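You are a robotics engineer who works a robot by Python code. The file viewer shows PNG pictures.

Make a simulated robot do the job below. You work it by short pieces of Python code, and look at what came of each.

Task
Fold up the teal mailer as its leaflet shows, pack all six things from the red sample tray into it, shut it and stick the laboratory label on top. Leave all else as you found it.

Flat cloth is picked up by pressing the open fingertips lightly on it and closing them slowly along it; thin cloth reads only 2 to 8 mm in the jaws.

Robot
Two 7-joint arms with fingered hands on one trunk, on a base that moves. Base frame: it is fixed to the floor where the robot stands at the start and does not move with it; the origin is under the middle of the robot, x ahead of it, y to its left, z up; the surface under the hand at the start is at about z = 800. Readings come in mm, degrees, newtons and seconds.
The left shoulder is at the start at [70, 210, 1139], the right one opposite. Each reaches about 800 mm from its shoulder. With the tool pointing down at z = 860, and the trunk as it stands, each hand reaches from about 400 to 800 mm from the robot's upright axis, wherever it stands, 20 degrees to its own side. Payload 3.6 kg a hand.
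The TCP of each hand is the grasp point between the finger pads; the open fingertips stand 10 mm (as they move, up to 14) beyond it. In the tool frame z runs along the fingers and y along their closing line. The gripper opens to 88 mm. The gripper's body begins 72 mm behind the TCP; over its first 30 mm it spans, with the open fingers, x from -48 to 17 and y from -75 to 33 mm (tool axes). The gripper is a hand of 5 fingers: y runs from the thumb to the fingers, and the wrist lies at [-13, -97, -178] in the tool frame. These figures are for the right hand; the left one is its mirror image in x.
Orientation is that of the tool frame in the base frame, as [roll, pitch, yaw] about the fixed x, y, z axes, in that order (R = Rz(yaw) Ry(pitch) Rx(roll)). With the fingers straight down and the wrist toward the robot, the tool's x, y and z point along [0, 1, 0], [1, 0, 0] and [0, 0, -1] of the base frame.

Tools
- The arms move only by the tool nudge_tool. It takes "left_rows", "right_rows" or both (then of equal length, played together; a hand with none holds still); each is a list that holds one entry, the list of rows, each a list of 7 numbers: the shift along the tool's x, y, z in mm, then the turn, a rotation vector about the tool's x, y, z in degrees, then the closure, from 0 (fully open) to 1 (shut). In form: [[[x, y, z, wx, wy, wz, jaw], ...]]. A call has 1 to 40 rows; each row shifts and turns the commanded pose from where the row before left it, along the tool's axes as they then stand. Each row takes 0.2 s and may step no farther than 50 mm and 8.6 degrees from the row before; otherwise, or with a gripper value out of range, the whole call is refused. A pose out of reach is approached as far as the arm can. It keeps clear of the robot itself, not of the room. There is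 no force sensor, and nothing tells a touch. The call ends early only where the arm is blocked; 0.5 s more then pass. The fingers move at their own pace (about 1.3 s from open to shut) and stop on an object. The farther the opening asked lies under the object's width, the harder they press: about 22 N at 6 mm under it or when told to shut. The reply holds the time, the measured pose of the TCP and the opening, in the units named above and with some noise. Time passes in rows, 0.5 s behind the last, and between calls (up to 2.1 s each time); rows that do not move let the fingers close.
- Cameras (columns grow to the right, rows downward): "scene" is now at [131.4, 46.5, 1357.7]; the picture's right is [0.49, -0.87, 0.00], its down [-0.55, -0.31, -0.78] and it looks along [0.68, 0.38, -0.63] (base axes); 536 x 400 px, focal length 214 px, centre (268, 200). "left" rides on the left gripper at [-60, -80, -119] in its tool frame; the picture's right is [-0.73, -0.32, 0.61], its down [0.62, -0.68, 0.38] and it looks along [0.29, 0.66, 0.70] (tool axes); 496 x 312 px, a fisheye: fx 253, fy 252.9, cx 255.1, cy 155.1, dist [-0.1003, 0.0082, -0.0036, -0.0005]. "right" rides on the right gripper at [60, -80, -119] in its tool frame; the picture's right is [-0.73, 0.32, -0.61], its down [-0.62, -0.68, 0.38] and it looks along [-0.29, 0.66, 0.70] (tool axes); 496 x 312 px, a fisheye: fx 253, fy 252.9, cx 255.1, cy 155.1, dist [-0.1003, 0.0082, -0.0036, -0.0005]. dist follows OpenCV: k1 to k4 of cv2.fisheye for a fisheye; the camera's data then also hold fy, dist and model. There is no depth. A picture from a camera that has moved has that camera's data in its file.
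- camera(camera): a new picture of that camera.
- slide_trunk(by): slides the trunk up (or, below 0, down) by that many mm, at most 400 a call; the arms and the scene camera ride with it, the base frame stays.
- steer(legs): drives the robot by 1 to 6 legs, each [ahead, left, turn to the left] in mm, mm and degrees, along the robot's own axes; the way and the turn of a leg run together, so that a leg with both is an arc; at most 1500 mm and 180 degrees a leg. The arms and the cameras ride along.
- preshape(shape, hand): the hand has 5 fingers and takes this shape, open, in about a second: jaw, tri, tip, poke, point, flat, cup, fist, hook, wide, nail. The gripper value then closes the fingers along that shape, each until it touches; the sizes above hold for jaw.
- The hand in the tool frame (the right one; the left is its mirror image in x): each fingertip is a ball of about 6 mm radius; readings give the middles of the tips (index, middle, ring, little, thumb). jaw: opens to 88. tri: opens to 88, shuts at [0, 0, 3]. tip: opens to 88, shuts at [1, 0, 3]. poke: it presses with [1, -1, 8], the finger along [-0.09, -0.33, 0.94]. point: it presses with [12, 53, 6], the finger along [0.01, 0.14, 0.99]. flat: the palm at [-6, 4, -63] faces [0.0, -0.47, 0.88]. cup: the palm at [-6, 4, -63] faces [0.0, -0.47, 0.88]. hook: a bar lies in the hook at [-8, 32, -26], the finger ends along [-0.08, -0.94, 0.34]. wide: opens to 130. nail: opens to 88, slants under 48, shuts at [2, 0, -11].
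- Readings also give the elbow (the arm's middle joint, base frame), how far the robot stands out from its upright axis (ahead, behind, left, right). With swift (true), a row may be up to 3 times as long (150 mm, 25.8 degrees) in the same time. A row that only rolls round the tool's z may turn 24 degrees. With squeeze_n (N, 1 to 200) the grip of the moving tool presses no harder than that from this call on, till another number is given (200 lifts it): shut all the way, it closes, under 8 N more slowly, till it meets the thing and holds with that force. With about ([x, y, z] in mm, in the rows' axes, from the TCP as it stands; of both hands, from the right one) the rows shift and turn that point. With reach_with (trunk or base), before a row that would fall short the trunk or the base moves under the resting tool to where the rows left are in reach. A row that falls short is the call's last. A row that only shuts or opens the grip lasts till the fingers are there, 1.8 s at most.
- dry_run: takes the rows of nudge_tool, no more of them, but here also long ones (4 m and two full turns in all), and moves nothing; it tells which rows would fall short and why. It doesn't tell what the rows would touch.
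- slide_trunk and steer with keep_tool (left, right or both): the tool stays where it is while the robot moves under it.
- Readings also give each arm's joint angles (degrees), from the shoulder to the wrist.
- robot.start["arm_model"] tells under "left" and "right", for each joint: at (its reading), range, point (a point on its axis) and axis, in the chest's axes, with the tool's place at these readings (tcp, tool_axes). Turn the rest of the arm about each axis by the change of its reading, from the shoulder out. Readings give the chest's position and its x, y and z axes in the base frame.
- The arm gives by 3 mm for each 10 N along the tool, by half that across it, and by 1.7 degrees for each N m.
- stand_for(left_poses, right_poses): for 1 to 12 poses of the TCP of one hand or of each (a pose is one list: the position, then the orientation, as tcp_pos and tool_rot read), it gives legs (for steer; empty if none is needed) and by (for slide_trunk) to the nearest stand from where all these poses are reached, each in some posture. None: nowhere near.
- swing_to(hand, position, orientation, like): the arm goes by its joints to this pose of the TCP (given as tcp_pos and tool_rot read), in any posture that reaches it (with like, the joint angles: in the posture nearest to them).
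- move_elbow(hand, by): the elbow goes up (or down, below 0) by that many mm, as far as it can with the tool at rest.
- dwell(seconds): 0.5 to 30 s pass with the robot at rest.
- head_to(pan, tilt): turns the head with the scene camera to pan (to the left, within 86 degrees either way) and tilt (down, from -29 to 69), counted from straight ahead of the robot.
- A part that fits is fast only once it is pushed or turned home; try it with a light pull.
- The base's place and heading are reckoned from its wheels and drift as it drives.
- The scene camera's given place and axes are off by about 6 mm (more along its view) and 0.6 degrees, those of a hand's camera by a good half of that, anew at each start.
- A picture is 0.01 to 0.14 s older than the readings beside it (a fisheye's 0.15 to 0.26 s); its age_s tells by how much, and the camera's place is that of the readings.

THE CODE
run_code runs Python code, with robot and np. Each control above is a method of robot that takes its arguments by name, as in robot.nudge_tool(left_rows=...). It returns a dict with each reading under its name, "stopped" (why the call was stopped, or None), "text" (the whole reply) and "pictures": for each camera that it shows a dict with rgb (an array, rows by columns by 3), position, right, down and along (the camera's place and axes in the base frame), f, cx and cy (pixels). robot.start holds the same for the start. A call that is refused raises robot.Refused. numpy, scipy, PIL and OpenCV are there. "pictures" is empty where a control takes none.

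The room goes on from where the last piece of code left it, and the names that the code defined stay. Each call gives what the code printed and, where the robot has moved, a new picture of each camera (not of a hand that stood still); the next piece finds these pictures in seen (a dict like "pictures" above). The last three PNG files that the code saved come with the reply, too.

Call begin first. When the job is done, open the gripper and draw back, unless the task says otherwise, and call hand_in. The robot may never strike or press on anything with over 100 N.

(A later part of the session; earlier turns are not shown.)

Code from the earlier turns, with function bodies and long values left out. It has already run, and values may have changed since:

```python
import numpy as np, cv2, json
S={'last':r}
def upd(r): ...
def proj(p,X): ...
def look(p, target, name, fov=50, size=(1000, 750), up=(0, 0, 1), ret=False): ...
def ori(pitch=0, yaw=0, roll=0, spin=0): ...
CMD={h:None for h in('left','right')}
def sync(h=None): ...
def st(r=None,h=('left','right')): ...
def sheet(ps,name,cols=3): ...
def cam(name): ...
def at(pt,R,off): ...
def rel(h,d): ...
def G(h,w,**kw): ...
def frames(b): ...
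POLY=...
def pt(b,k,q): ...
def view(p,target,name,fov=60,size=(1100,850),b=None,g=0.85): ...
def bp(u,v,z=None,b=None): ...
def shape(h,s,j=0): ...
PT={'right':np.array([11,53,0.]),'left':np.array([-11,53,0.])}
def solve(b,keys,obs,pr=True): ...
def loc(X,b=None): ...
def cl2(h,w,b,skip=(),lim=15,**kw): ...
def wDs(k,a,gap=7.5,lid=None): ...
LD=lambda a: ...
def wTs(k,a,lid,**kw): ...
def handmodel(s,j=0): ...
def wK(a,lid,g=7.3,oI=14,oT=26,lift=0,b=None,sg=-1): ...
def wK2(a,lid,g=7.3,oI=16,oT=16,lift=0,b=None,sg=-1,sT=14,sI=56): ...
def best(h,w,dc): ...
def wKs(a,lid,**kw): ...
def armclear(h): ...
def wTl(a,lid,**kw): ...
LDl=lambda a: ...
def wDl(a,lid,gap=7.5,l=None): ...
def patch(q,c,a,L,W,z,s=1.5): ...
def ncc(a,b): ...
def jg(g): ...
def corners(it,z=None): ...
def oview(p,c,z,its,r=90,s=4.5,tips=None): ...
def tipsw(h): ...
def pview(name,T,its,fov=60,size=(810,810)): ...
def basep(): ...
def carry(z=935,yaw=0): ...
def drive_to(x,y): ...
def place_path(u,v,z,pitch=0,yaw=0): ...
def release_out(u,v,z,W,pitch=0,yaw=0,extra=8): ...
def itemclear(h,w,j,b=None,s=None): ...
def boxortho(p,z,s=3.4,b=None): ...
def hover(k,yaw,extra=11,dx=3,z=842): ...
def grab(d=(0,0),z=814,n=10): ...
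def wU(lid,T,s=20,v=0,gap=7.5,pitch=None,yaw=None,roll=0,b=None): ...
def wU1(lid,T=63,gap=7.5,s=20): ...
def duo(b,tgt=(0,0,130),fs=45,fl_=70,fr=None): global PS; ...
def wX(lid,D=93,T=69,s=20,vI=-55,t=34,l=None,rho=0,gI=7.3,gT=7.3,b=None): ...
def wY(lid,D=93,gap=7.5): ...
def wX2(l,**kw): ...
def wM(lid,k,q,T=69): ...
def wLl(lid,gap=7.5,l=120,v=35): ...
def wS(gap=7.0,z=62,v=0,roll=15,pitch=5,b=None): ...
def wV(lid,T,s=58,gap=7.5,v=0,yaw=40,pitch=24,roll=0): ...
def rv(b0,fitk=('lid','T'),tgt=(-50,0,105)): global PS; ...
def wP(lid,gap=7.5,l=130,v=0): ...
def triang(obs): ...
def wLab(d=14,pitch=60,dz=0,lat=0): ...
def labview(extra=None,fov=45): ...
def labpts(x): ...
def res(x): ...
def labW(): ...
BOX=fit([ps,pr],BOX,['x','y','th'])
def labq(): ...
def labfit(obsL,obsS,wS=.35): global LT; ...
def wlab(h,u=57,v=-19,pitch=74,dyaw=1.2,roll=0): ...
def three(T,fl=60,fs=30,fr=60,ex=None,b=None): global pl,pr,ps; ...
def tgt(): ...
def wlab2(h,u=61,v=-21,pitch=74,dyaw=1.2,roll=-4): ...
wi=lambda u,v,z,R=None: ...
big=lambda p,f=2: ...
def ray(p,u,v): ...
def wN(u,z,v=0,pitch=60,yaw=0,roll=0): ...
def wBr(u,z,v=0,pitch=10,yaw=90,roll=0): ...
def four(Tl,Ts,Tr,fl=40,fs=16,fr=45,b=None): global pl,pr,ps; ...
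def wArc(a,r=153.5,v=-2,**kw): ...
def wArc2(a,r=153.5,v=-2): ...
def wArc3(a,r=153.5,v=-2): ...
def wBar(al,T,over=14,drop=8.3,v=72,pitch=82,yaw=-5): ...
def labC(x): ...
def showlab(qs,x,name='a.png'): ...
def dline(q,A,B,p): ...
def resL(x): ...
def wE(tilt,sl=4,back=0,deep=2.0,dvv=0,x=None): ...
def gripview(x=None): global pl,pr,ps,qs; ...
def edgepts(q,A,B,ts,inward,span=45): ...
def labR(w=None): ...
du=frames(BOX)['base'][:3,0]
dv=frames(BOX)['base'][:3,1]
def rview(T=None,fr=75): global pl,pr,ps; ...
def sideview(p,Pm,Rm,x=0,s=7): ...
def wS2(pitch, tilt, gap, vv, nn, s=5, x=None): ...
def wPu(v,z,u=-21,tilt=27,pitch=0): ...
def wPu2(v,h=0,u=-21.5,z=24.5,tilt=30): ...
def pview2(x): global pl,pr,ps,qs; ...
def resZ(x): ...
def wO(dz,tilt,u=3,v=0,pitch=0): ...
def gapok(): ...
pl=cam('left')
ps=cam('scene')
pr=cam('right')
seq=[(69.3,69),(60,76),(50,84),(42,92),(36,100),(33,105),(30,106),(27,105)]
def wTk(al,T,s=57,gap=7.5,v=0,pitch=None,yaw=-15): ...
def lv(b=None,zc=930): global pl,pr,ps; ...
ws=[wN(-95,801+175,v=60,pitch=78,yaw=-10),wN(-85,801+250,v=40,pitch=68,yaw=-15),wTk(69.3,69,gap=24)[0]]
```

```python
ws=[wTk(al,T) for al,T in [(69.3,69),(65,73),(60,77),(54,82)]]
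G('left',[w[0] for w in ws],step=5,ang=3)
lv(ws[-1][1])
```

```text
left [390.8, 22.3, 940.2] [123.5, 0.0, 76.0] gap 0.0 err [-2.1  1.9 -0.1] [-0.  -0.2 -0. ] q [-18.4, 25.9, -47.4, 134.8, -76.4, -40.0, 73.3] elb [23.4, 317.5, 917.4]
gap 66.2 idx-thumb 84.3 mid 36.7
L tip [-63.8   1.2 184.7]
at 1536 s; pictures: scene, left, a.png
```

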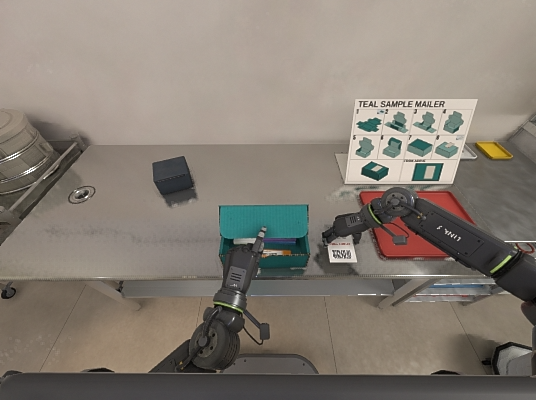

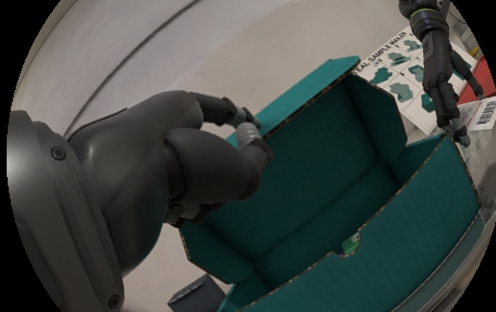

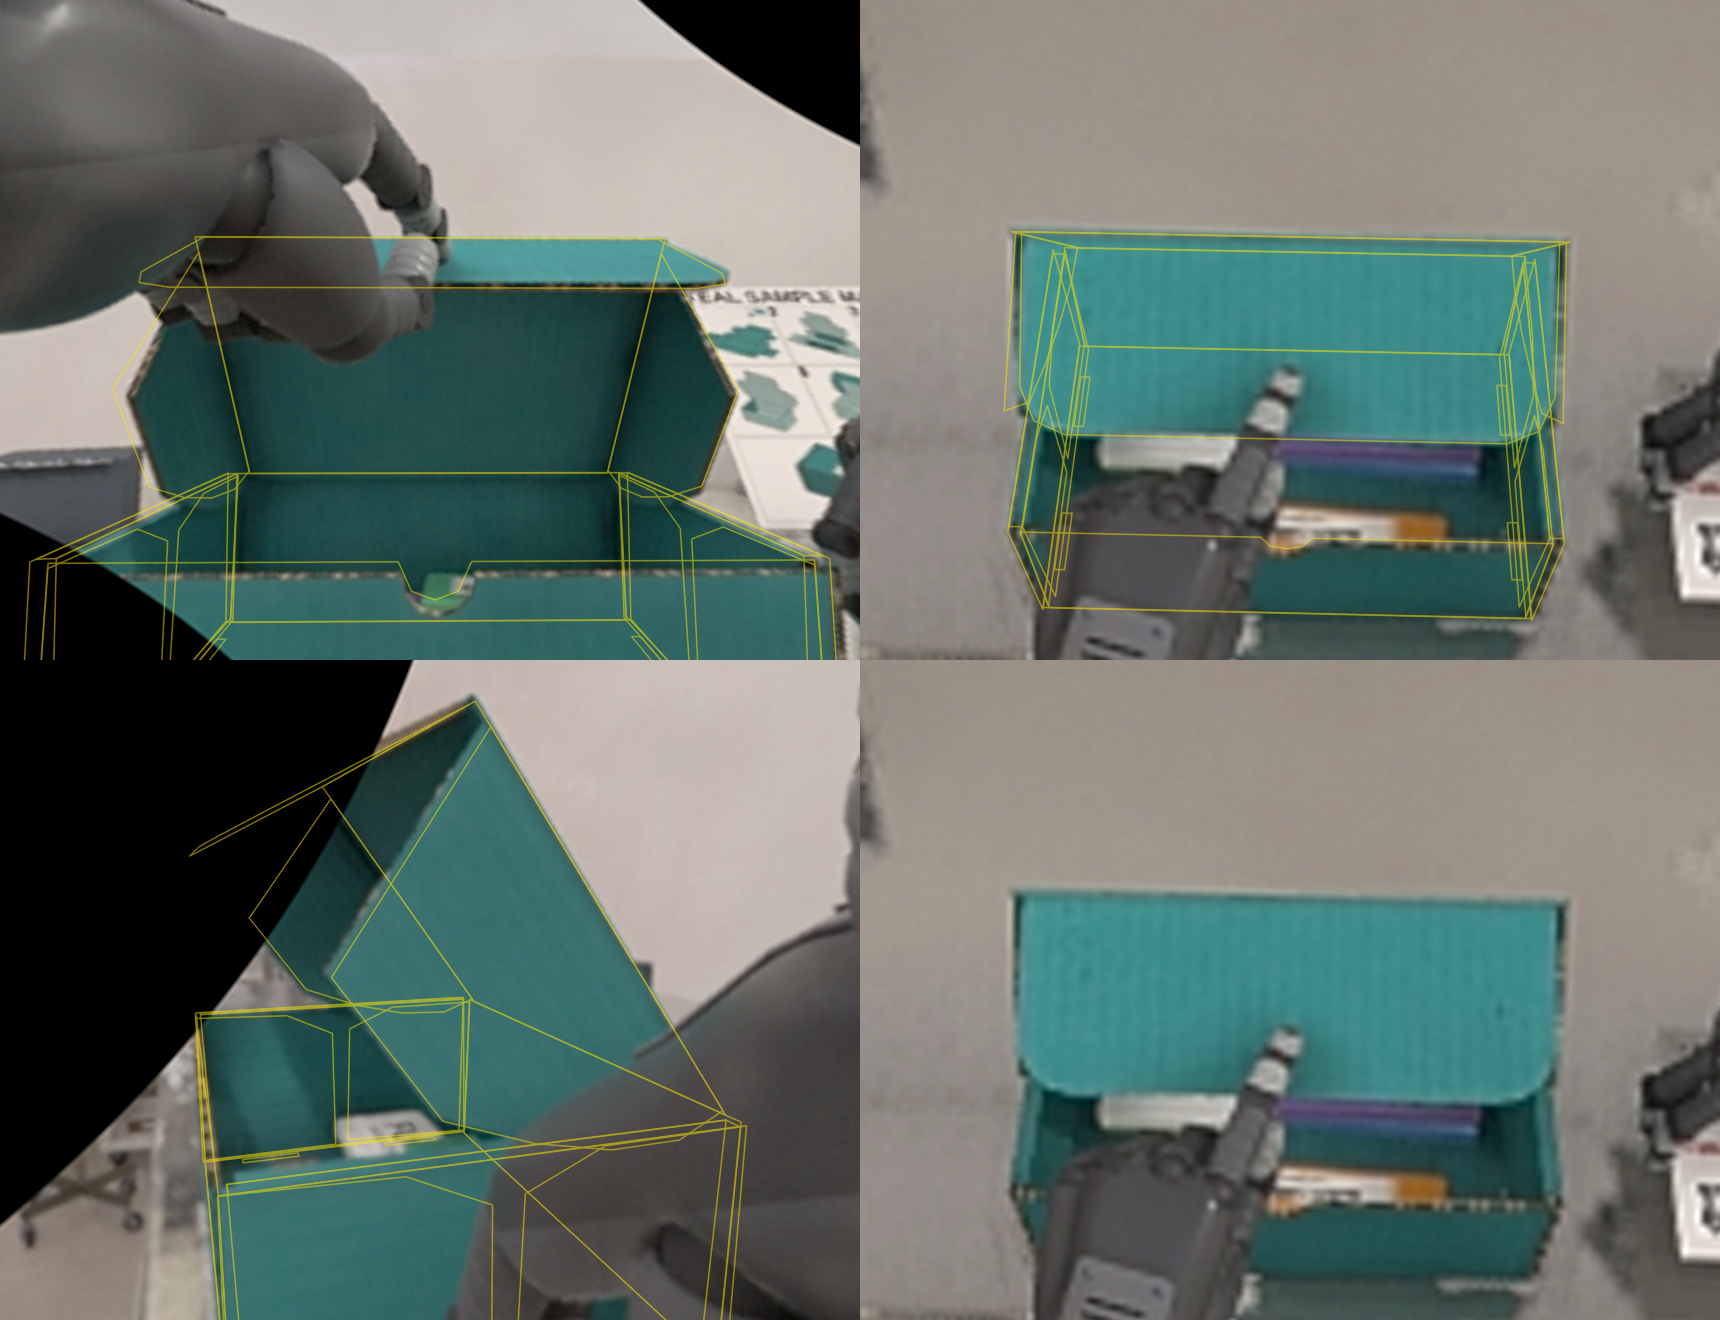

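```python
BOX.update(DL=87,DR=87)
ws=[wTk(al,T) for al,T in [(48,87),(42,93),(36,101)]]
G('left',[w[0] for w in ws],step=5,ang=3)
lv(ws[-1][1],900)
```

```text
left [384.5, 21.3, 879.7] [121.9, 0.2, 75.9] gap 80.6 err [0.3 1.4 1.4] [-0.2 -0.1 -0.1] q [-18.7, 27.2, -49.4, 122.3, -95.9, -40.9, 96.5] elb [20.3, 320.9, 921.7]
gap 66.2 idx-thumb 84.3 mid 36.7
L tip [-72.5   0.2 122.9]
at 1540 s; pictures: scene, left, a.png
```

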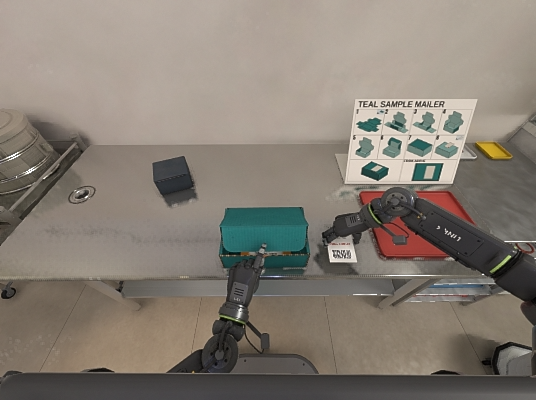

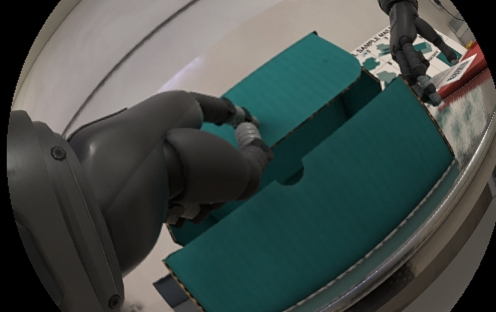

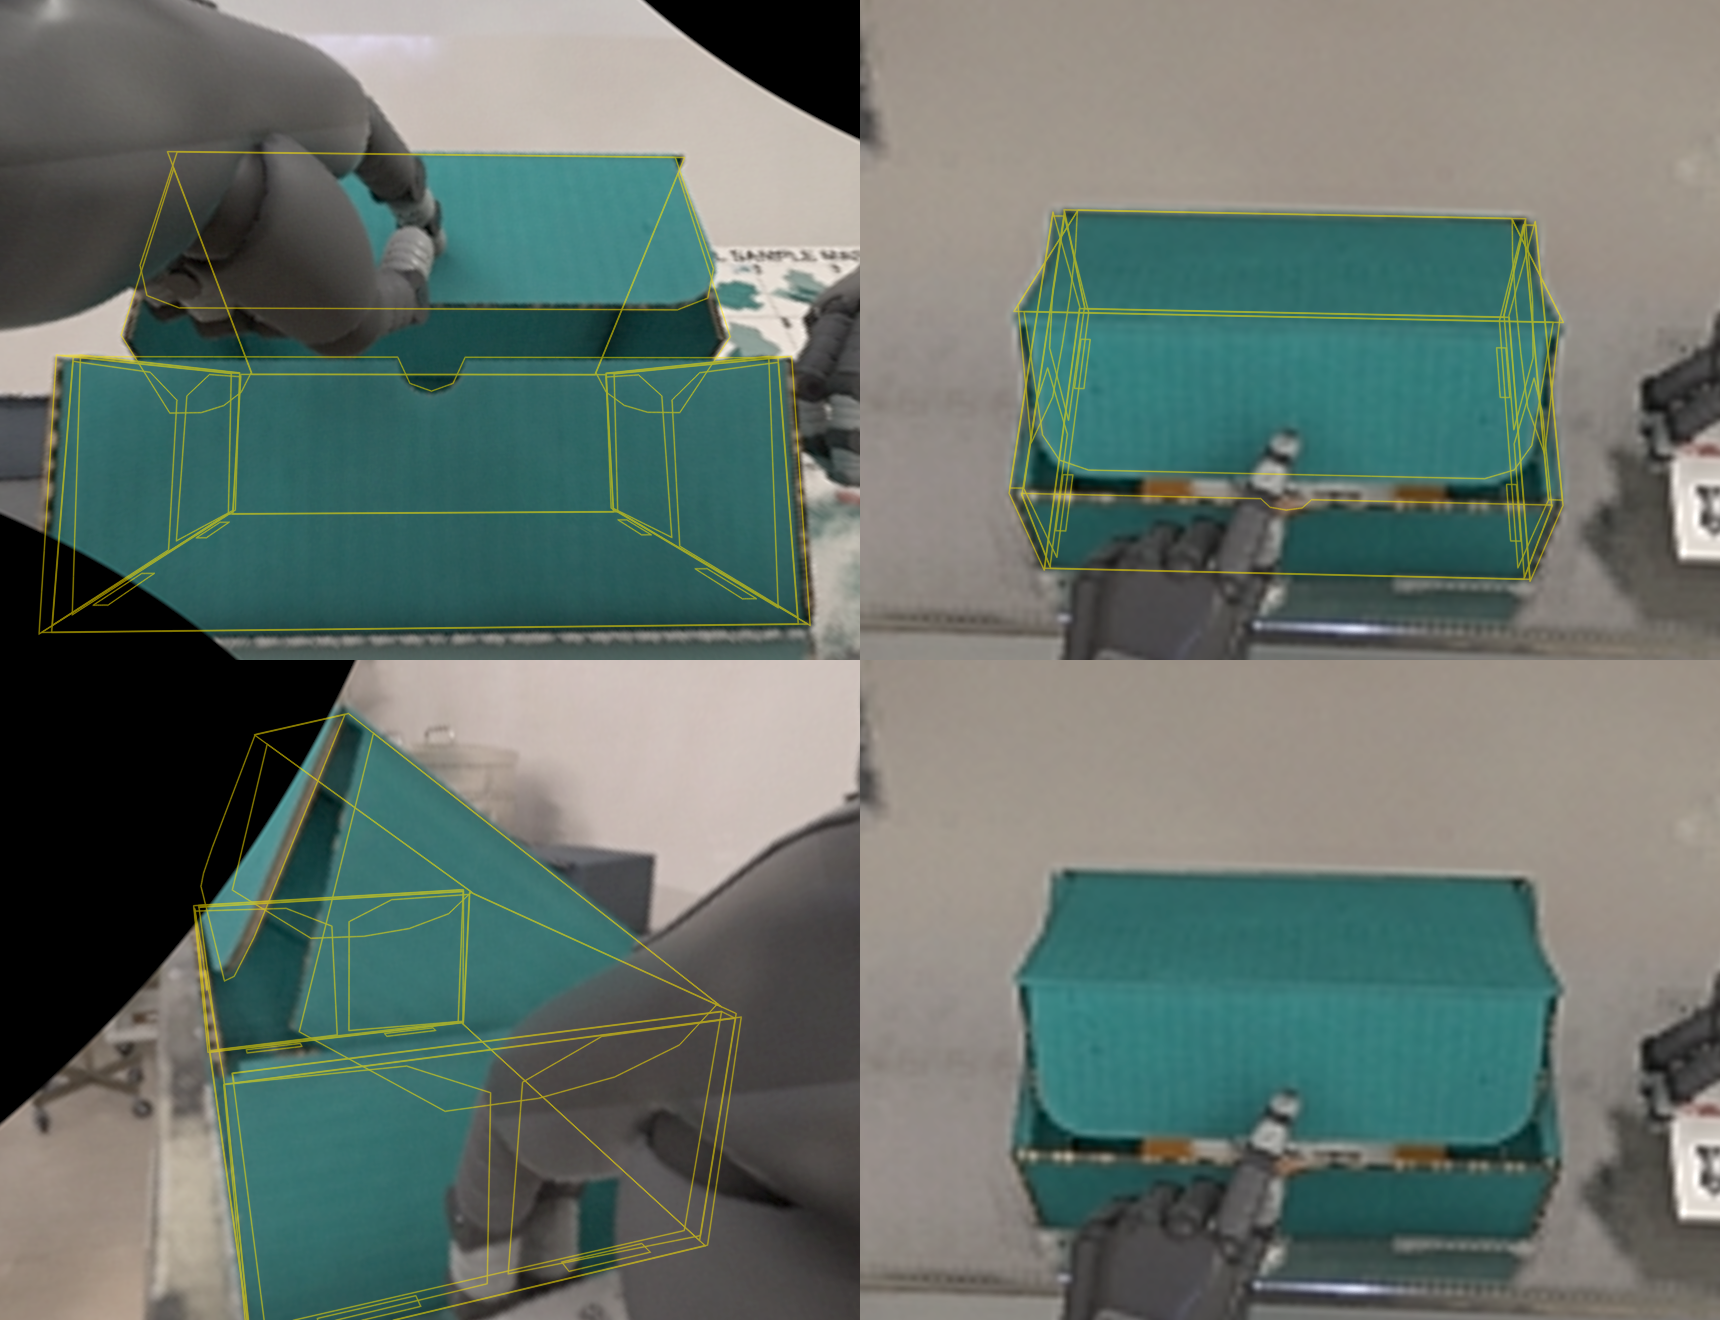

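```python
ws=[wTk(al,T) for al,T in [(34,104.5),(31,106),(28,105.5)]]
G('left',[w[0] for w in ws],step=4,ang=3)
lv(ws[-1][1],890)
```

```text
left [382.6, 20.7, 856.8] [122.1, 0.2, 75.8] gap 0.0 err [-2.   0.8  1.6] [-0.2  0.1 -0.2] q [-17.6, 27.1, -50.8, 117.5, -100.1, -42.6, 102.4] elb [27.8, 323.9, 920.5]
gap 66.2 idx-thumb 84.3 mid 36.7
L tip [-73.2  -0.3 100.5]
at 1542 s; pictures: scene, left, a.png
```

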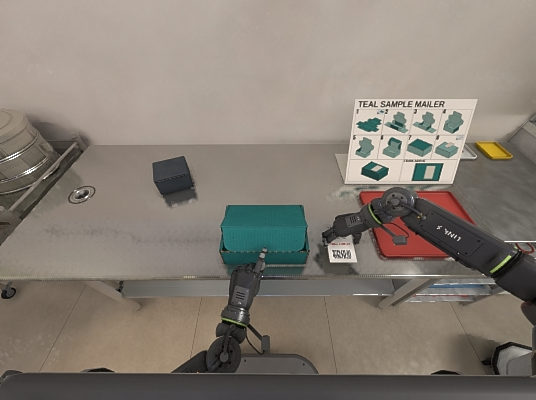

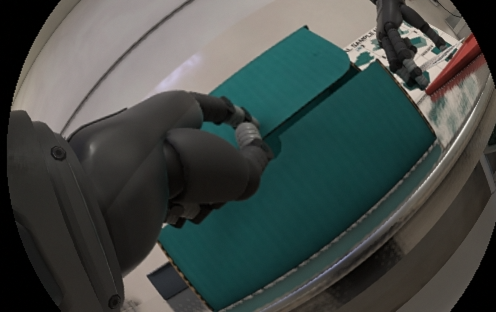

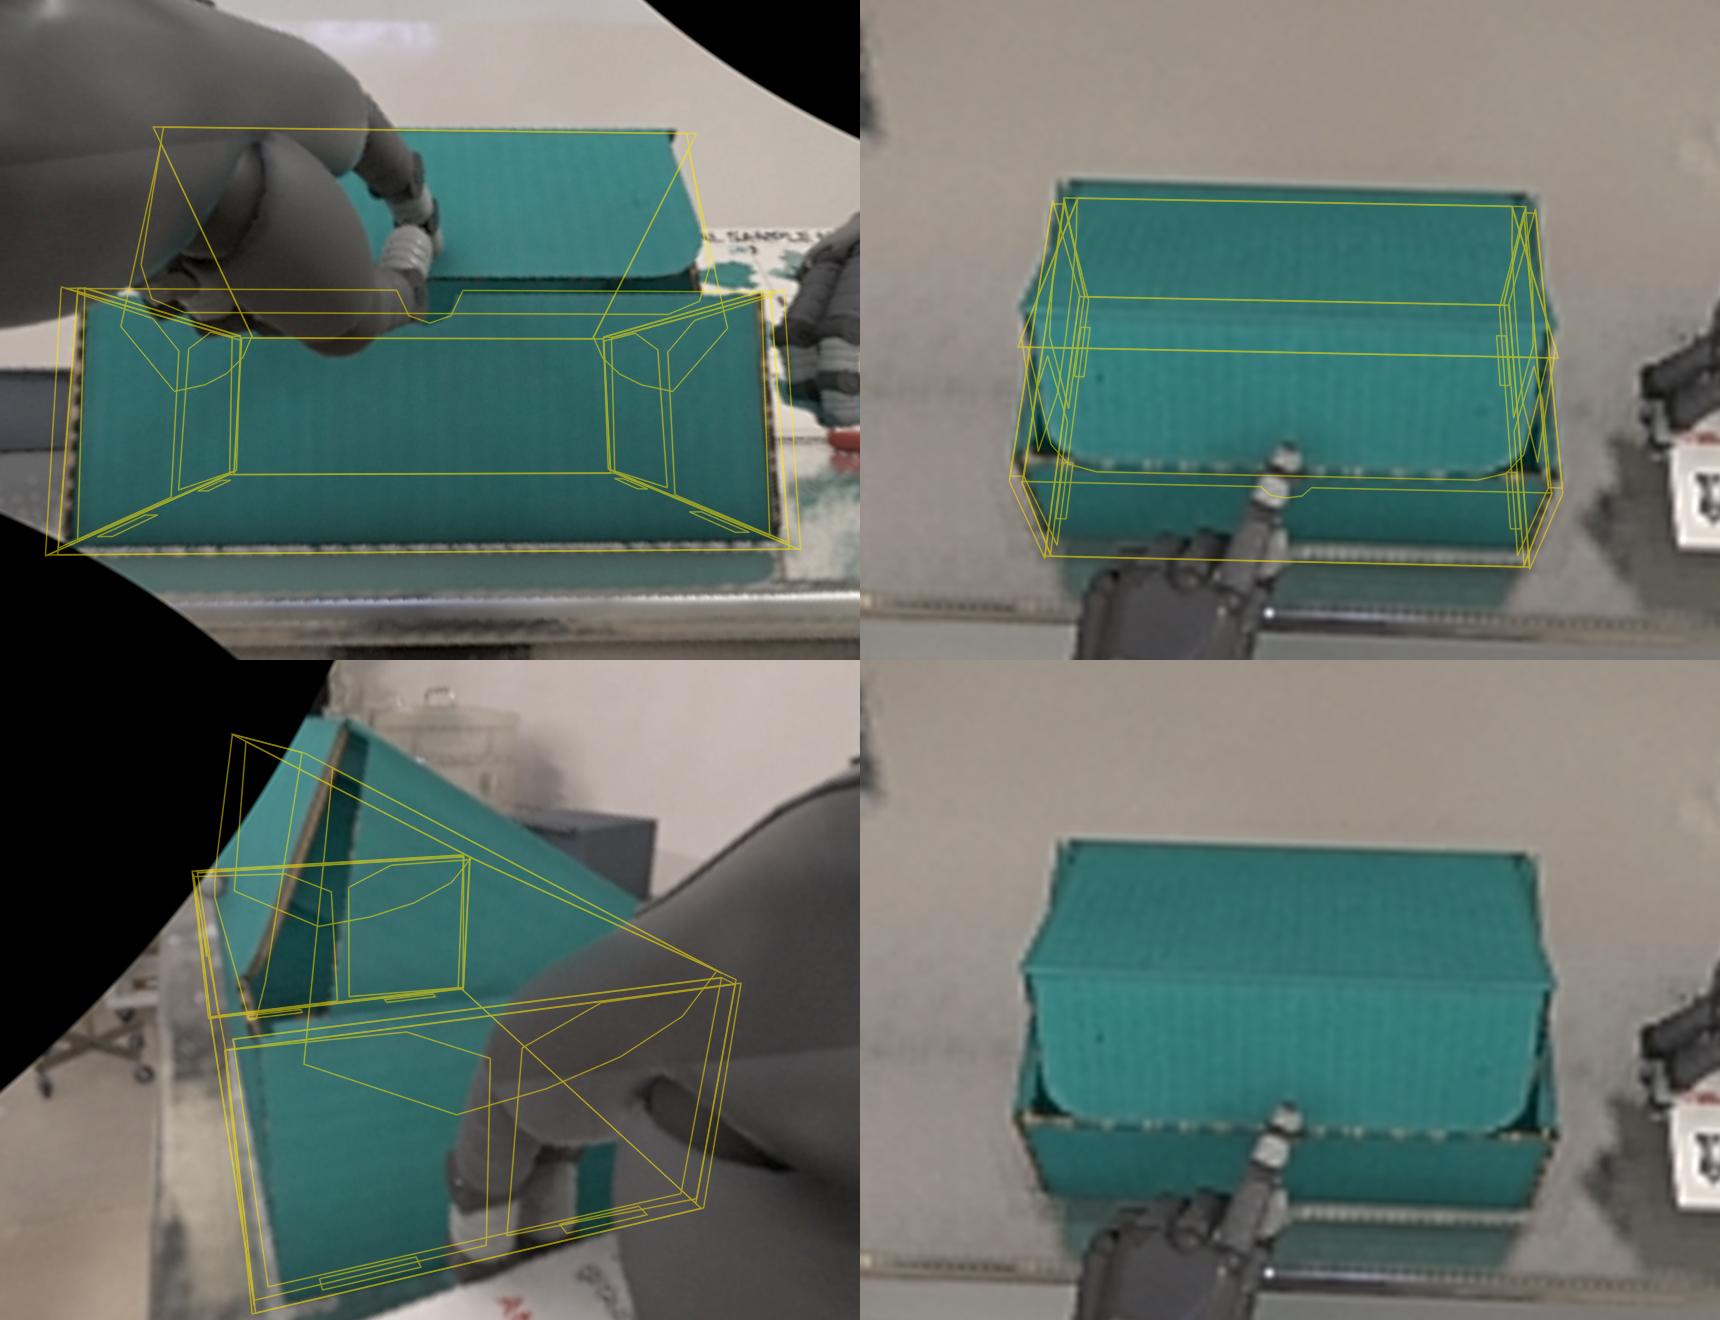

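```python
ql=look(pl,tipsw('left')[0]+[0,0,-30],None,fov=80,size=(860,660)); qs=look(ps,bp(0,0,890),None,fov=36,size=(860,660)); qr=look(pr,bp(-20,-108,890),None,fov=60,size=(860,660))
b=dict(BOX,lid=60,T=100)
print(POLY['F'])
obs=[(ql,'F',(84,115),(763,295)),(ql,'F',(0,115),(777,540)),(ql,'F',(0,-115),(68,543)),(ql,'lid',(148.5,-108),(678,131)),(ql,'T',(78,0),(430,278)),
(qr,'lid',(148.5,-108),(349,62)),(qr,'T',(78,-84),(243,318)),(qr,'F',(84,115),(258,372)),
(qs,'lid',(0,108),(208,182)),(qs,'lid',(0,-108),(668,194))]
print([(k,q,proj(p,pt(b,k,q)).round(0)) for p,k,q,uv in obs])
b=solve(b,['x','y','th','lid','T'],obs)
print(loc(pt(b,'T',(78,0,0)),b),loc(tipsw('left')[0],b))
sheet([view(pl,tipsw('left')[0]+[0,0,-30],None,fov=80,size=(860,660),b=b,g=.7),view(ps,bp(0,0,890),None,fov=36,size=(860,660),b=b),view(pr,bp(-20,-108,890),None,fov=60,size=(860,660),b=b,g=.7),view(pr,bp(-70,-100,890),None,fov=25,size=(860,660),g=.7)],'a.png',2)
```

```text
[(0, -115), (83.5, -115), (83.5, -11), (75, -7), (72.5, 0), (75, 7), (83.5, 11), (83.5, 115), (0, 115)]
[('F', (84, 115), array([770., 290.])), ('F', (0, 115), array([789., 549.])), ('F', (0, -115), array([ 57., 554.])), ('lid', (148.5, -108), array([688., 119.])), ('T', (78, 0), array([429., 272.])), ('lid', (148.5, -108), array([324.,  53.])), ('T', (78, -84), array([220., 321.])), ('F', (84, 115), array([224., 383.])), ('lid', (0, 108), array([217., 198.])), ('lid', (0, -108), array([651., 206.]))]
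{'x': 488.0, 'y': 3.6, 'th': 0.9, 'lid': 60.6, 'T': 99.0} res [ -6.8  -1.   -3.5   2.1   6.2   3.9   2.7  -1.3  -0.6   1.    2.2  -3.7  -1.7   4.5  -4.6   7.1  11.8   3.7 -16.7   0.4]
[-77.1   0.   88.8] [-80.7  -0.1 100.5]
at 1542 s; pictures: a.png
```

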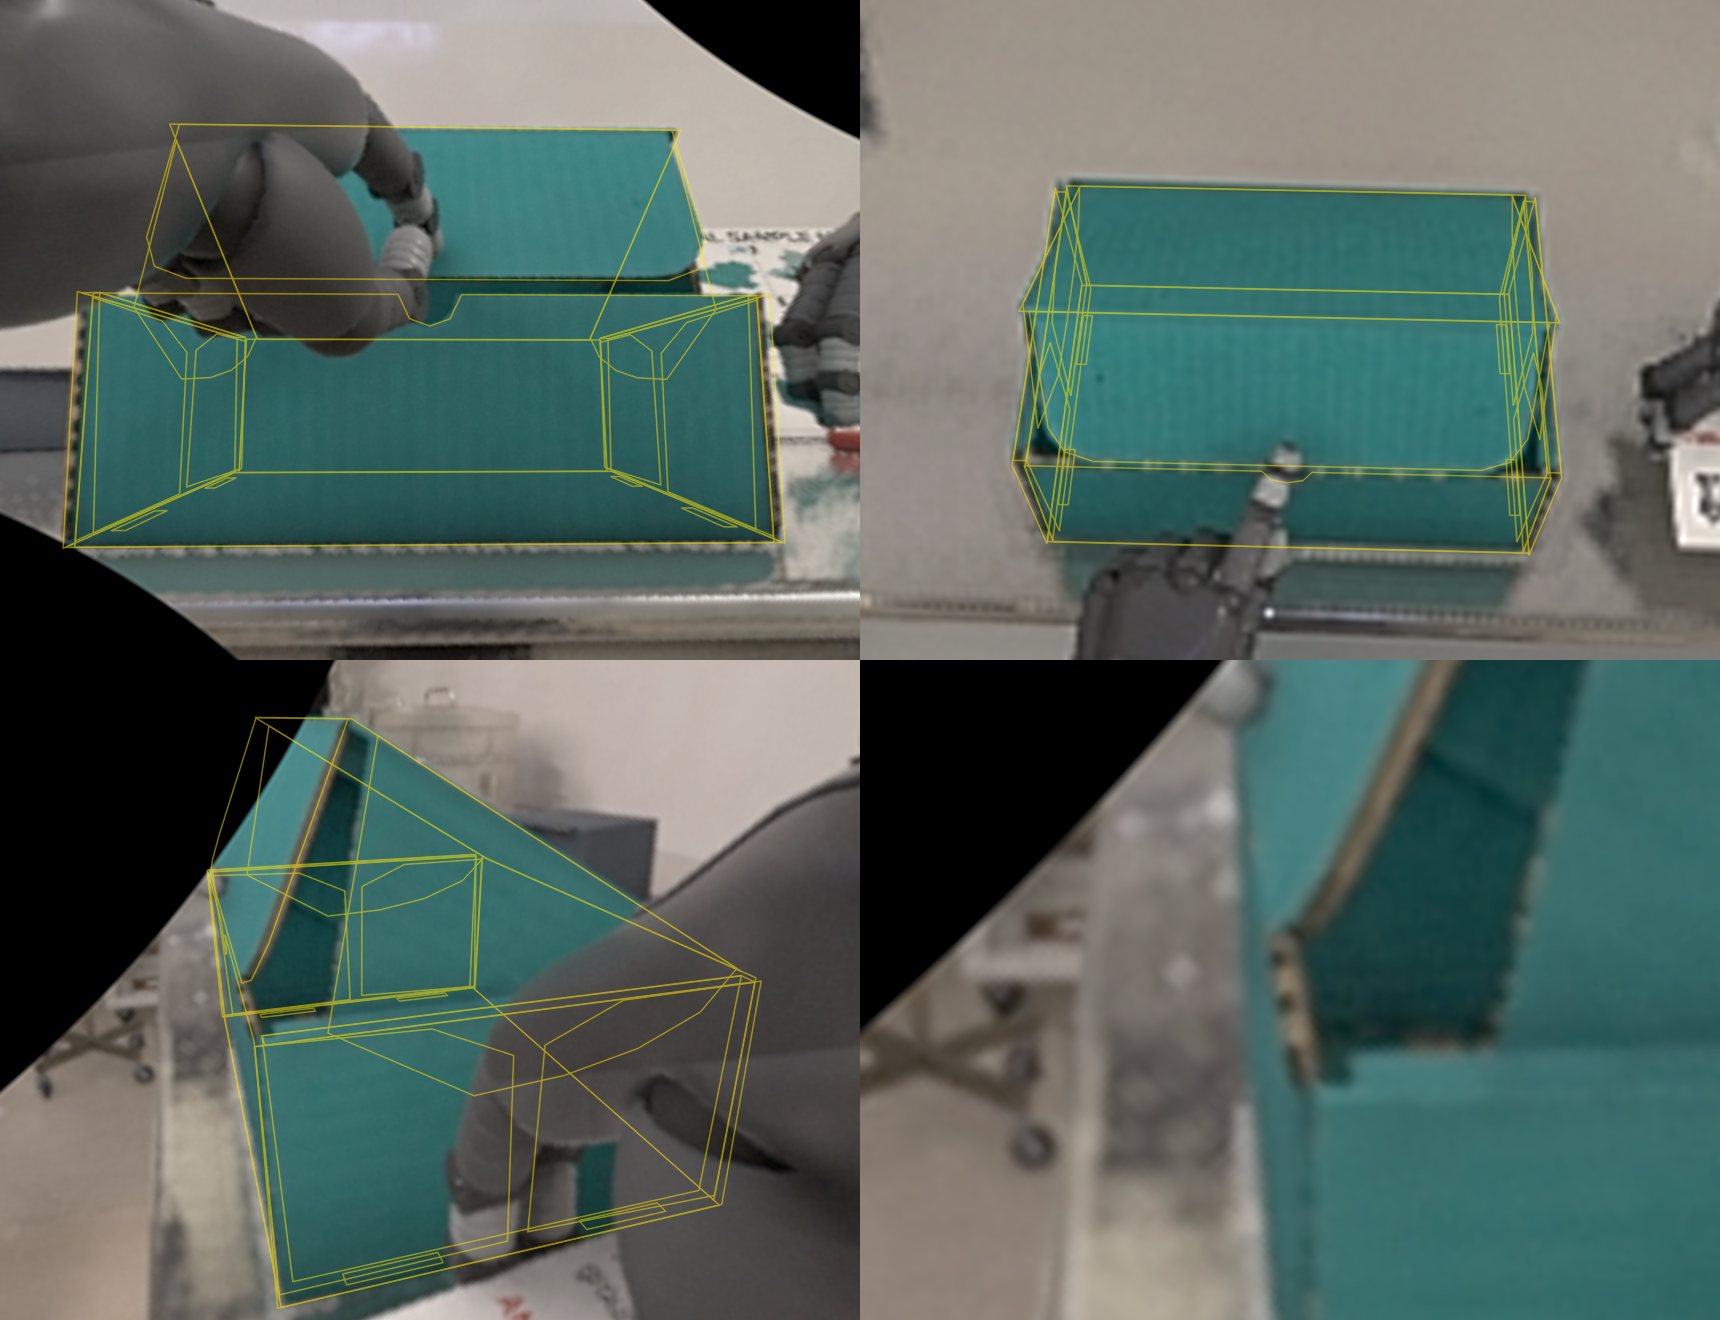

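```python
BOX.update(x=b['x'],y=b['y'],th=b['th'])
G('left',[rel('left',(-8,0,2)),rel('left',(-18,0,6)),rel('left',(-40,0,10))],step=5)
lv(None,890)
```

```text
left [344.0, 21.9, 865.4] [121.6, 0.0, 75.9] gap 0.0 err [-0.6  2.   0.2] [-0.1 -0.4 -0.1] q [-22.5, 29.5, -53.6, 121.5, -104.5, -46.2, 102.2] elb [6.8, 333.0, 932.8]
gap 66.2 idx-thumb 84.3 mid 36.7
L tip [-119.6    2.5  109.4]
at 1544 s; pictures: scene, left, a.png
```

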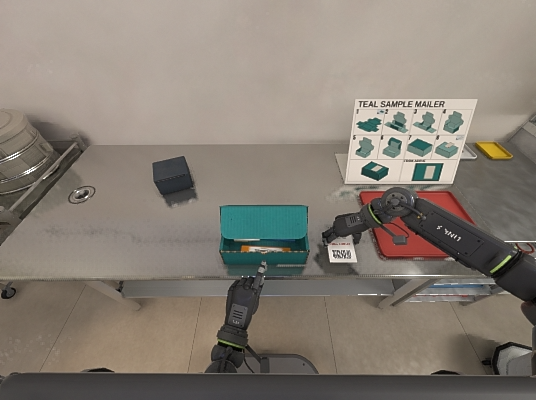

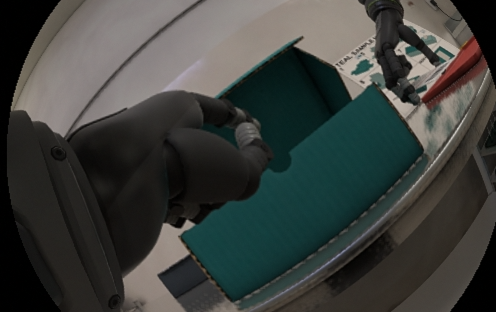

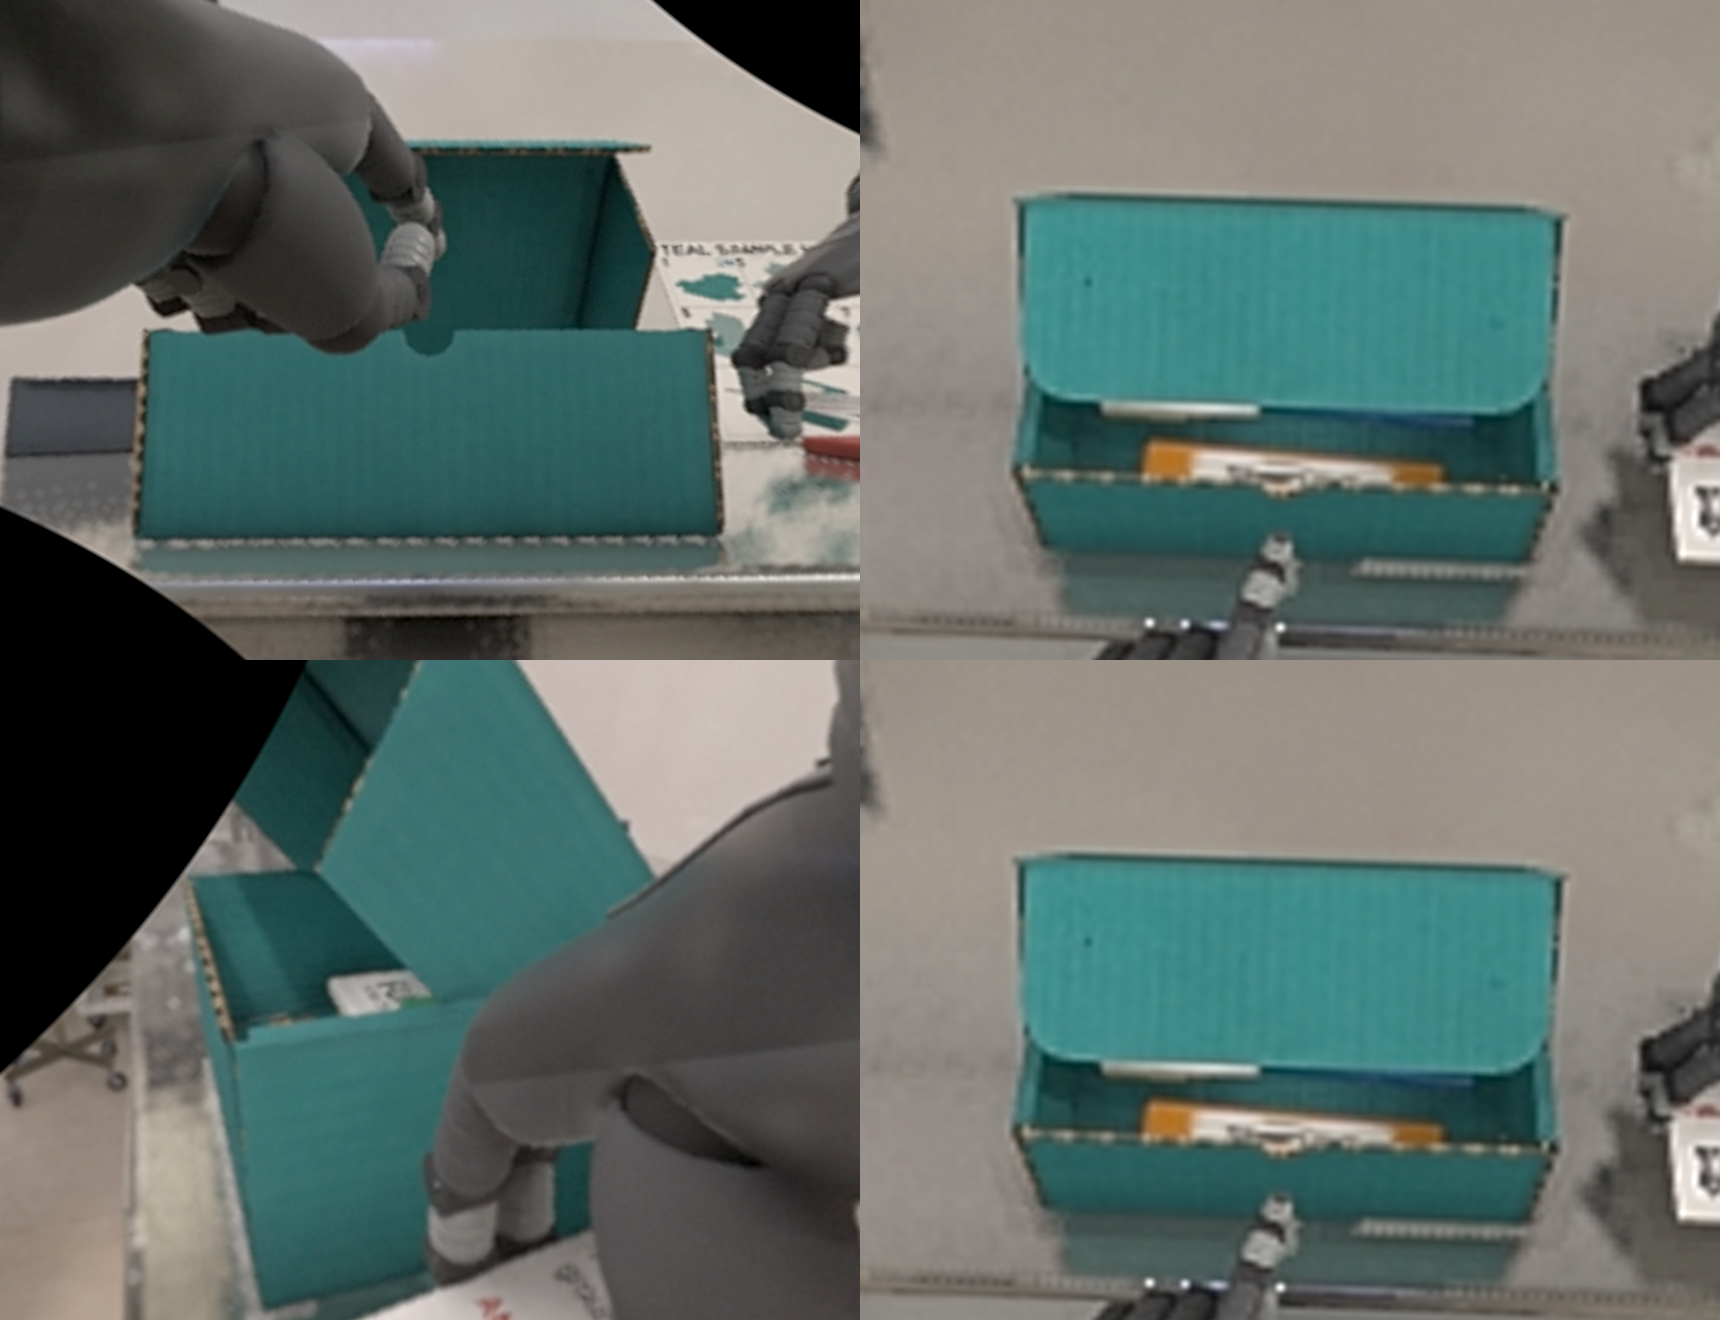

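```python
ql=look(pl,tipsw('left')[0]+[0,0,-30],None,fov=80,size=(860,660)); qs=look(ps,bp(0,0,890),None,fov=36,size=(860,660)); qr=look(pr,bp(-20,-108,890),None,fov=60,size=(860,660))
b=dict(BOX,lid=40,T=74)
obs=[(ql,'F',(84,115),(710,332)),(ql,'F',(0,115),(719,535)),(ql,'F',(0,-115),(140,538)),(ql,'F',(84,-115),(148,331)),(ql,'lid',(148.5,-108),(612,147)),(ql,'T',(78,0),(432,149)),
(qr,'F',(84,115),(232,377)),(qs,'lid',(148.5,108),(157,200)),(qs,'lid',(148.5,-108),(705,217)),(qs,'T',(78,0),(428,408))]
print([(k,q,proj(p,pt(b,k,q)).round(0)) for p,k,q,uv in obs])
b=solve(b,['x','y','th','lid','T'],obs); BOX.update({k:b[k] for k in ['x','y','th','lid','T']})
def wC(al,T,s=57,d=55,gT=7.5,gF=7.5,v=0,spin=0):
    bb=dict(BOX,lid=92-al,T=T); Tm=pt(bb,'T',(s,v,-gT)); F=pt(bb,'lid',(148.5-d,v,-gF))
    y=F-Tm; D=np.linalg.norm(y); y/=D; x=dv.copy(); x-=(x@y)*y; x/=np.linalg.norm(x); z=np.cross(x,y); R=np.stack([x,y,z],1)
    jj=1-(D/2-6.0)/43.5
    return ((F+Tm)/2-R@np.array([0,0,2.6]),R,float(jj)),bb
print(du,dv)
for al,T,s,d in [(52,74,57,45),(45,82,57,50),(40,92,57,55),(35,102,57,55),(31,106,57,55),(26,105,57,55)]:
    w,bb=wC(al,T,s,d); print(al,T,w[0].round(0),'pitch %.0f'%np.degrees(np.arcsin(w[1][2,1])),'j %.2f'%w[2],(w[0]+w[1]@[13,-97,-178]).round(0))
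```

```text
[('F', (84, 115), array([703., 332.])), ('F', (0, 115), array([715., 535.])), ('F', (0, -115), array([148., 538.])), ('F', (84, -115), array([160., 330.])), ('lid', (148.5, -108), array([617., 145.])), ('T', (78, 0), array([434., 128.])), ('F', (84, 115), array([228., 384.])), ('lid', (148.5, 108), array([153., 193.])), ('lid', (148.5, -108), array([708., 204.])), ('T', (78, 0), array([425., 397.]))]
{'x': 486.6, 'y': 4.5, 'th': 1.5, 'lid': 41.0, 'T': 79.5} res [-7.3 -0.5 -4.4  0.4  4.4  2.   8.8 -1.4  5.1 -1.   2.1  0.1 -5.   7.3 -7.4  4.6  0.3 -6.2 -3.6  0.6]
[1. 0. 0.] [-0.  1.  0.]
52 74 [464.   4. 981.] pitch -10 j 0.09 [ 401.   15. 1174.]
45 82 [456.   4. 963.] pitch -1 j 0.10 [ 362.   14. 1143.]
40 92 [455.   4. 948.] pitch 7 j 0.12 [ 337.   14. 1113.]
35 102 [454.   4. 935.] pitch 17 j 0.19 [ 308.   13. 1076.]
31 106 [452.   4. 926.] pitch 23 j 0.23 [ 293.   13. 1051.]
26 105 [449.   3. 916.] pitch 28 j 0.22 [ 280.   13. 1029.]
at 1544 s; pictures: none, as the robot has not moved
```

```python
def tipsj(j): 
    y=6.0+43.5*(1-j); return np.array([[-5,y,2.6],[9,y,3.0],[0,-y,2.0]])
def wC2(al,T,s=57,pitch=22,j=0.15,gT=7.5,v=0,yaw=-8):
    bb=dict(BOX,lid=92-al,T=T); R=ori(pitch,BOX['th']+yaw); w=at(pt(bb,'T',(s,v,-gT)),R,tipsj(j)[2])
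    Fl=frames(bb)['lid']; f=(w[0]+tipsj(j)[:2]@R.T-Fl[:3,3])@Fl[:3,:3]
    return (w[0],R,j),bb,f
seqC=[(51,79.5,55,22,.1),(46,85,55,20,.1),(41,92,55,18,.1),(37,98,55,17,.12),(34,103,55,19,.16),(31,106,55,22,.19),(27,106,55,26,.2),(23,104,55,30,.18)]
for a in seqC:
    w,bb,f=wC2(*a); print(a,w[0].round(0),'fingers l,gap',f[:,0].round(0),(-f[:,2]).round(1),cl2('left',w,bb,s='tri',j=a[4],lim=8))
pre=wC2(51,79.5,55,24,.1,gT=35)[0]
print(CMD['left'][0],pre[0])
mid=(np.array([335,50,935.]),ori(42,-14))
G('left',[mid,(np.array([385,25,1000.]),ori(28,-10)),pre[:2]]+[wC2(*a)[0][:2] for a in seqC],dry=True,step=20,ang=5)
```

```text
(51, 79.5, 55, 22, 0.1) [461.  -2. 999.] fingers l,gap [140. 138.] [32.3 33.7] [(-0.3, 'T', 'th')]
(46, 85, 55, 20, 0.1) [457.  -2. 980.] fingers l,gap [125. 123.] [27.  28.3] [(-0.2, 'T', 'th')]
(41, 92, 55, 18, 0.1) [456.  -2. 960.] fingers l,gap [108. 106.] [20.9 21.9] [(-0.1, 'T', 'th'), (1.9, 'T', 'curl2'), (1.9, 'lid', 'curl2')]
(37, 98, 55, 17, 0.12) [456.  -2. 944.] fingers l,gap [97. 95.] [14.9 15.8] [(-5.8, 'lid', 'curl2'), (-5.5, 'T', 'curl2'), (0.0, 'T', 'th'), (1.0, 'T', 'curl3'), (1.0, 'lid', 'curl3')]
(34, 103, 55, 19, 0.16) [455.  -2. 935.] fingers l,gap [93. 91.] [11.5 12.3] [(-7.0, 'lid', 'curl2'), (-5.8, 'T', 'curl2'), (-1.2, 'lid', 'curl3'), (-1.1, 'T', 'curl3'), (0.0, 'T', 'th')]
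(31, 106, 55, 22, 0.19) [454.  -2. 927.] fingers l,gap [92. 90.] [ 9.8 10.6] [(-7.8, 'lid', 'curl2'), (-4.8, 'T', 'curl2'), (-2.5, 'T', 'curl3'), (-2.5, 'lid', 'curl3'), (0.0, 'T', 'th')]
(27, 106, 55, 26, 0.2) [451.  -1. 919.] fingers l,gap [92. 90.] [9.2 9.9] [(-7.3, 'lid', 'curl2'), (-5.1, 'T', 'curl2'), (-3.1, 'T', 'curl3'), (-3.1, 'lid', 'curl3'), (0.0, 'T', 'th')]
(23, 104, 55, 30, 0.18) [448.  -1. 912.] fingers l,gap [93. 91.] [10.5 11. ] [(-7.5, 'lid', 'curl2'), (-6.2, 'T', 'curl2'), (-2.5, 'lid', 'curl3'), (-2.4, 'T', 'curl3'), (0.0, 'T', 'th')]
[344.6  19.9 865.2] [ 447.7   -2.2 1024.6]
23 rows: ['left hand would fall short: row 4, 5, 6, 7, 8, 9, 10, 12 (row 4: joint 4 at its end (1 is at the shoulder); short by 13.0 mm and 3.0 degrees; another posture of the arm reaches the last pose; with reach_with the robot looks for a place from which the rows are in reach)']
at 1544 s; pictures: scene
```

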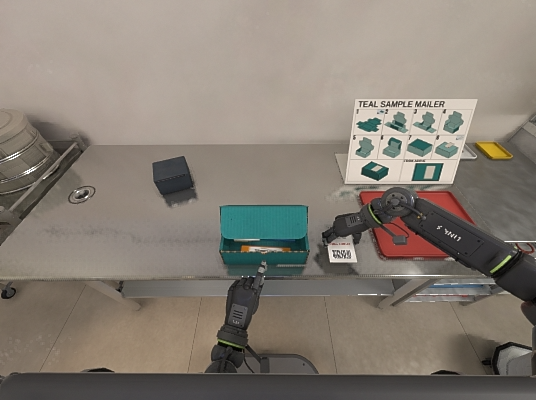

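```python
r=S['last']; print({k:v for k,v in r.items() if 'base' in k or 'chest' in k or 'stand' in k})
r=upd(robot.steer(legs=[[-65,0,0]],keep_tool='right')); sync('left'); st(r,['left','right']); print(r['stopped'],{k:v for k,v in r.items() if 'base' in k}); gapok()
shape('left','jaw',0)
for a in seqC:
    w,bb,f=wC2(*a); print(a,cl2('left',w,bb,s='jaw',j=a[4],lim=8))
mid=(np.array([320,50,935.]),ori(42,-14))
G('left',[mid,(np.array([385,25,1000.]),ori(28,-10)),pre[:2]]+[wC2(*a)[0][:2] for a in seqC],dry=True,step=20,ang=5)
```

```text
{'stands out': [497.0, 267.0, 413.0, 531.0], 'chest position': [24.5, -9.8, 1196.0], 'chest axes': [[1.0, -0.0023, -0.0012], [0.0023, 1.0, 0.0007], [0.0012, -0.0007, 1.0]]}
left [279.3, 23.1, 866.7] [121.6, 0.0, 76.0] gap 0.0 err [0. 0. 0.] [0. 0. 0.] q [-22.5, 29.5, -53.6, 121.5, -104.5, -46.3, 102.3] elb [-60.8, 332.7, 932.8]
right [459.5, -213.2, 843.5] [179.9, 0.0, 179.3] gap 66.2 err [-0.2  1.8  0.6] [ 0.1 -0.  -0. ] q [45.3, 46.8, -53.7, 84.3, -84.9, 70.9, 112.7] elb [202.1, -426.6, 1048.0]
None {}
gap 66.2 idx-thumb 84.3 mid 36.7
left jaw [[-4.7, 49.0, 2.0], [9.0, 49.6, 2.6], [22.5, 50.0, 0.5], [36.3, 47.4, -16.3], [-0.2, -50.4, 0.7]] None
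(51, 79.5, 55, 22, 0.1) [(-0.3, 'T', 'th')]
(46, 85, 55, 20, 0.1) [(-0.2, 'T', 'th')]
(41, 92, 55, 18, 0.1) [(-0.1, 'T', 'th')]
(37, 98, 55, 17, 0.12) [(0.0, 'T', 'th'), (7.7, 'lid', 'f0')]
(34, 103, 55, 19, 0.16) [(0.0, 'T', 'th'), (4.3, 'lid', 'f0'), (5.4, 'lid', 'f1')]
(31, 106, 55, 22, 0.19) [(0.0, 'T', 'th'), (2.6, 'lid', 'f0'), (3.6, 'lid', 'f1'), (6.4, 'lid', 'f2')]
(27, 106, 55, 26, 0.2) [(0.0, 'T', 'th'), (2.0, 'lid', 'f0'), (2.9, 'lid', 'f1'), (5.6, 'lid', 'f2')]
(23, 104, 55, 30, 0.18) [(0.0, 'T', 'th'), (3.3, 'lid', 'f0'), (4.0, 'lid', 'f1'), (4.6, 'F', 'th'), (6.6, 'lid', 'f2')]
24 rows: ['left hand would fall short: row 6, 7, 8, 9, 10 (row 6: joint 4 at its end (1 is at the shoulder); short by 19.0 mm and 3.0 degrees; another posture of the arm reaches the last pose; with reach_with the robot looks for a place from which the rows are in reach)']
at 1548 s; pictures: scene, left
```

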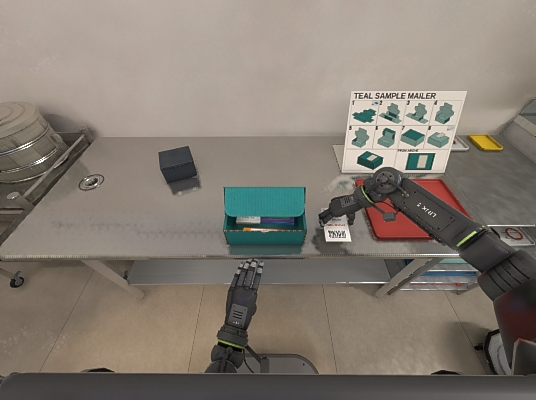

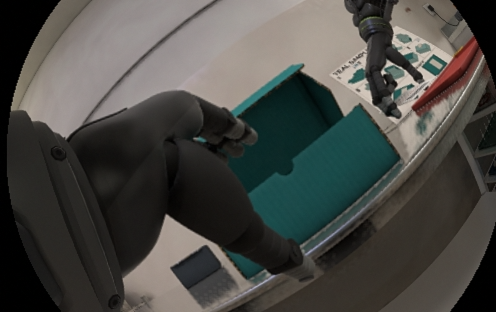

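```python
route=[(np.array([330,10,930.]),ori(62,-12)),(np.array([385,0,1015.]),ori(58,-10)),(np.array([435,-2,1035.]),ori(40,-8)),pre[:2]]
G('left',route+[wC2(*a)[0][:2] for a in seqC],dry=True,step=20,ang=5)
for w in route: print(cl2('left',w,BOX,s='jaw',j=0,lim=30))
```

```text
29 rows: ["left hand would fall short: row 18, 19 (row 18: the arm would meet the robot's body; short by 4.0 mm and 4.0 degrees; another posture of the arm reaches the last pose; with reach_with the robot looks for a place from which the rows are in reach)"]
[]
[]
[(28.8, 'T', 'th')]
[(27.5, 'T', 'th')]
at 1548 s; pictures: scene
```

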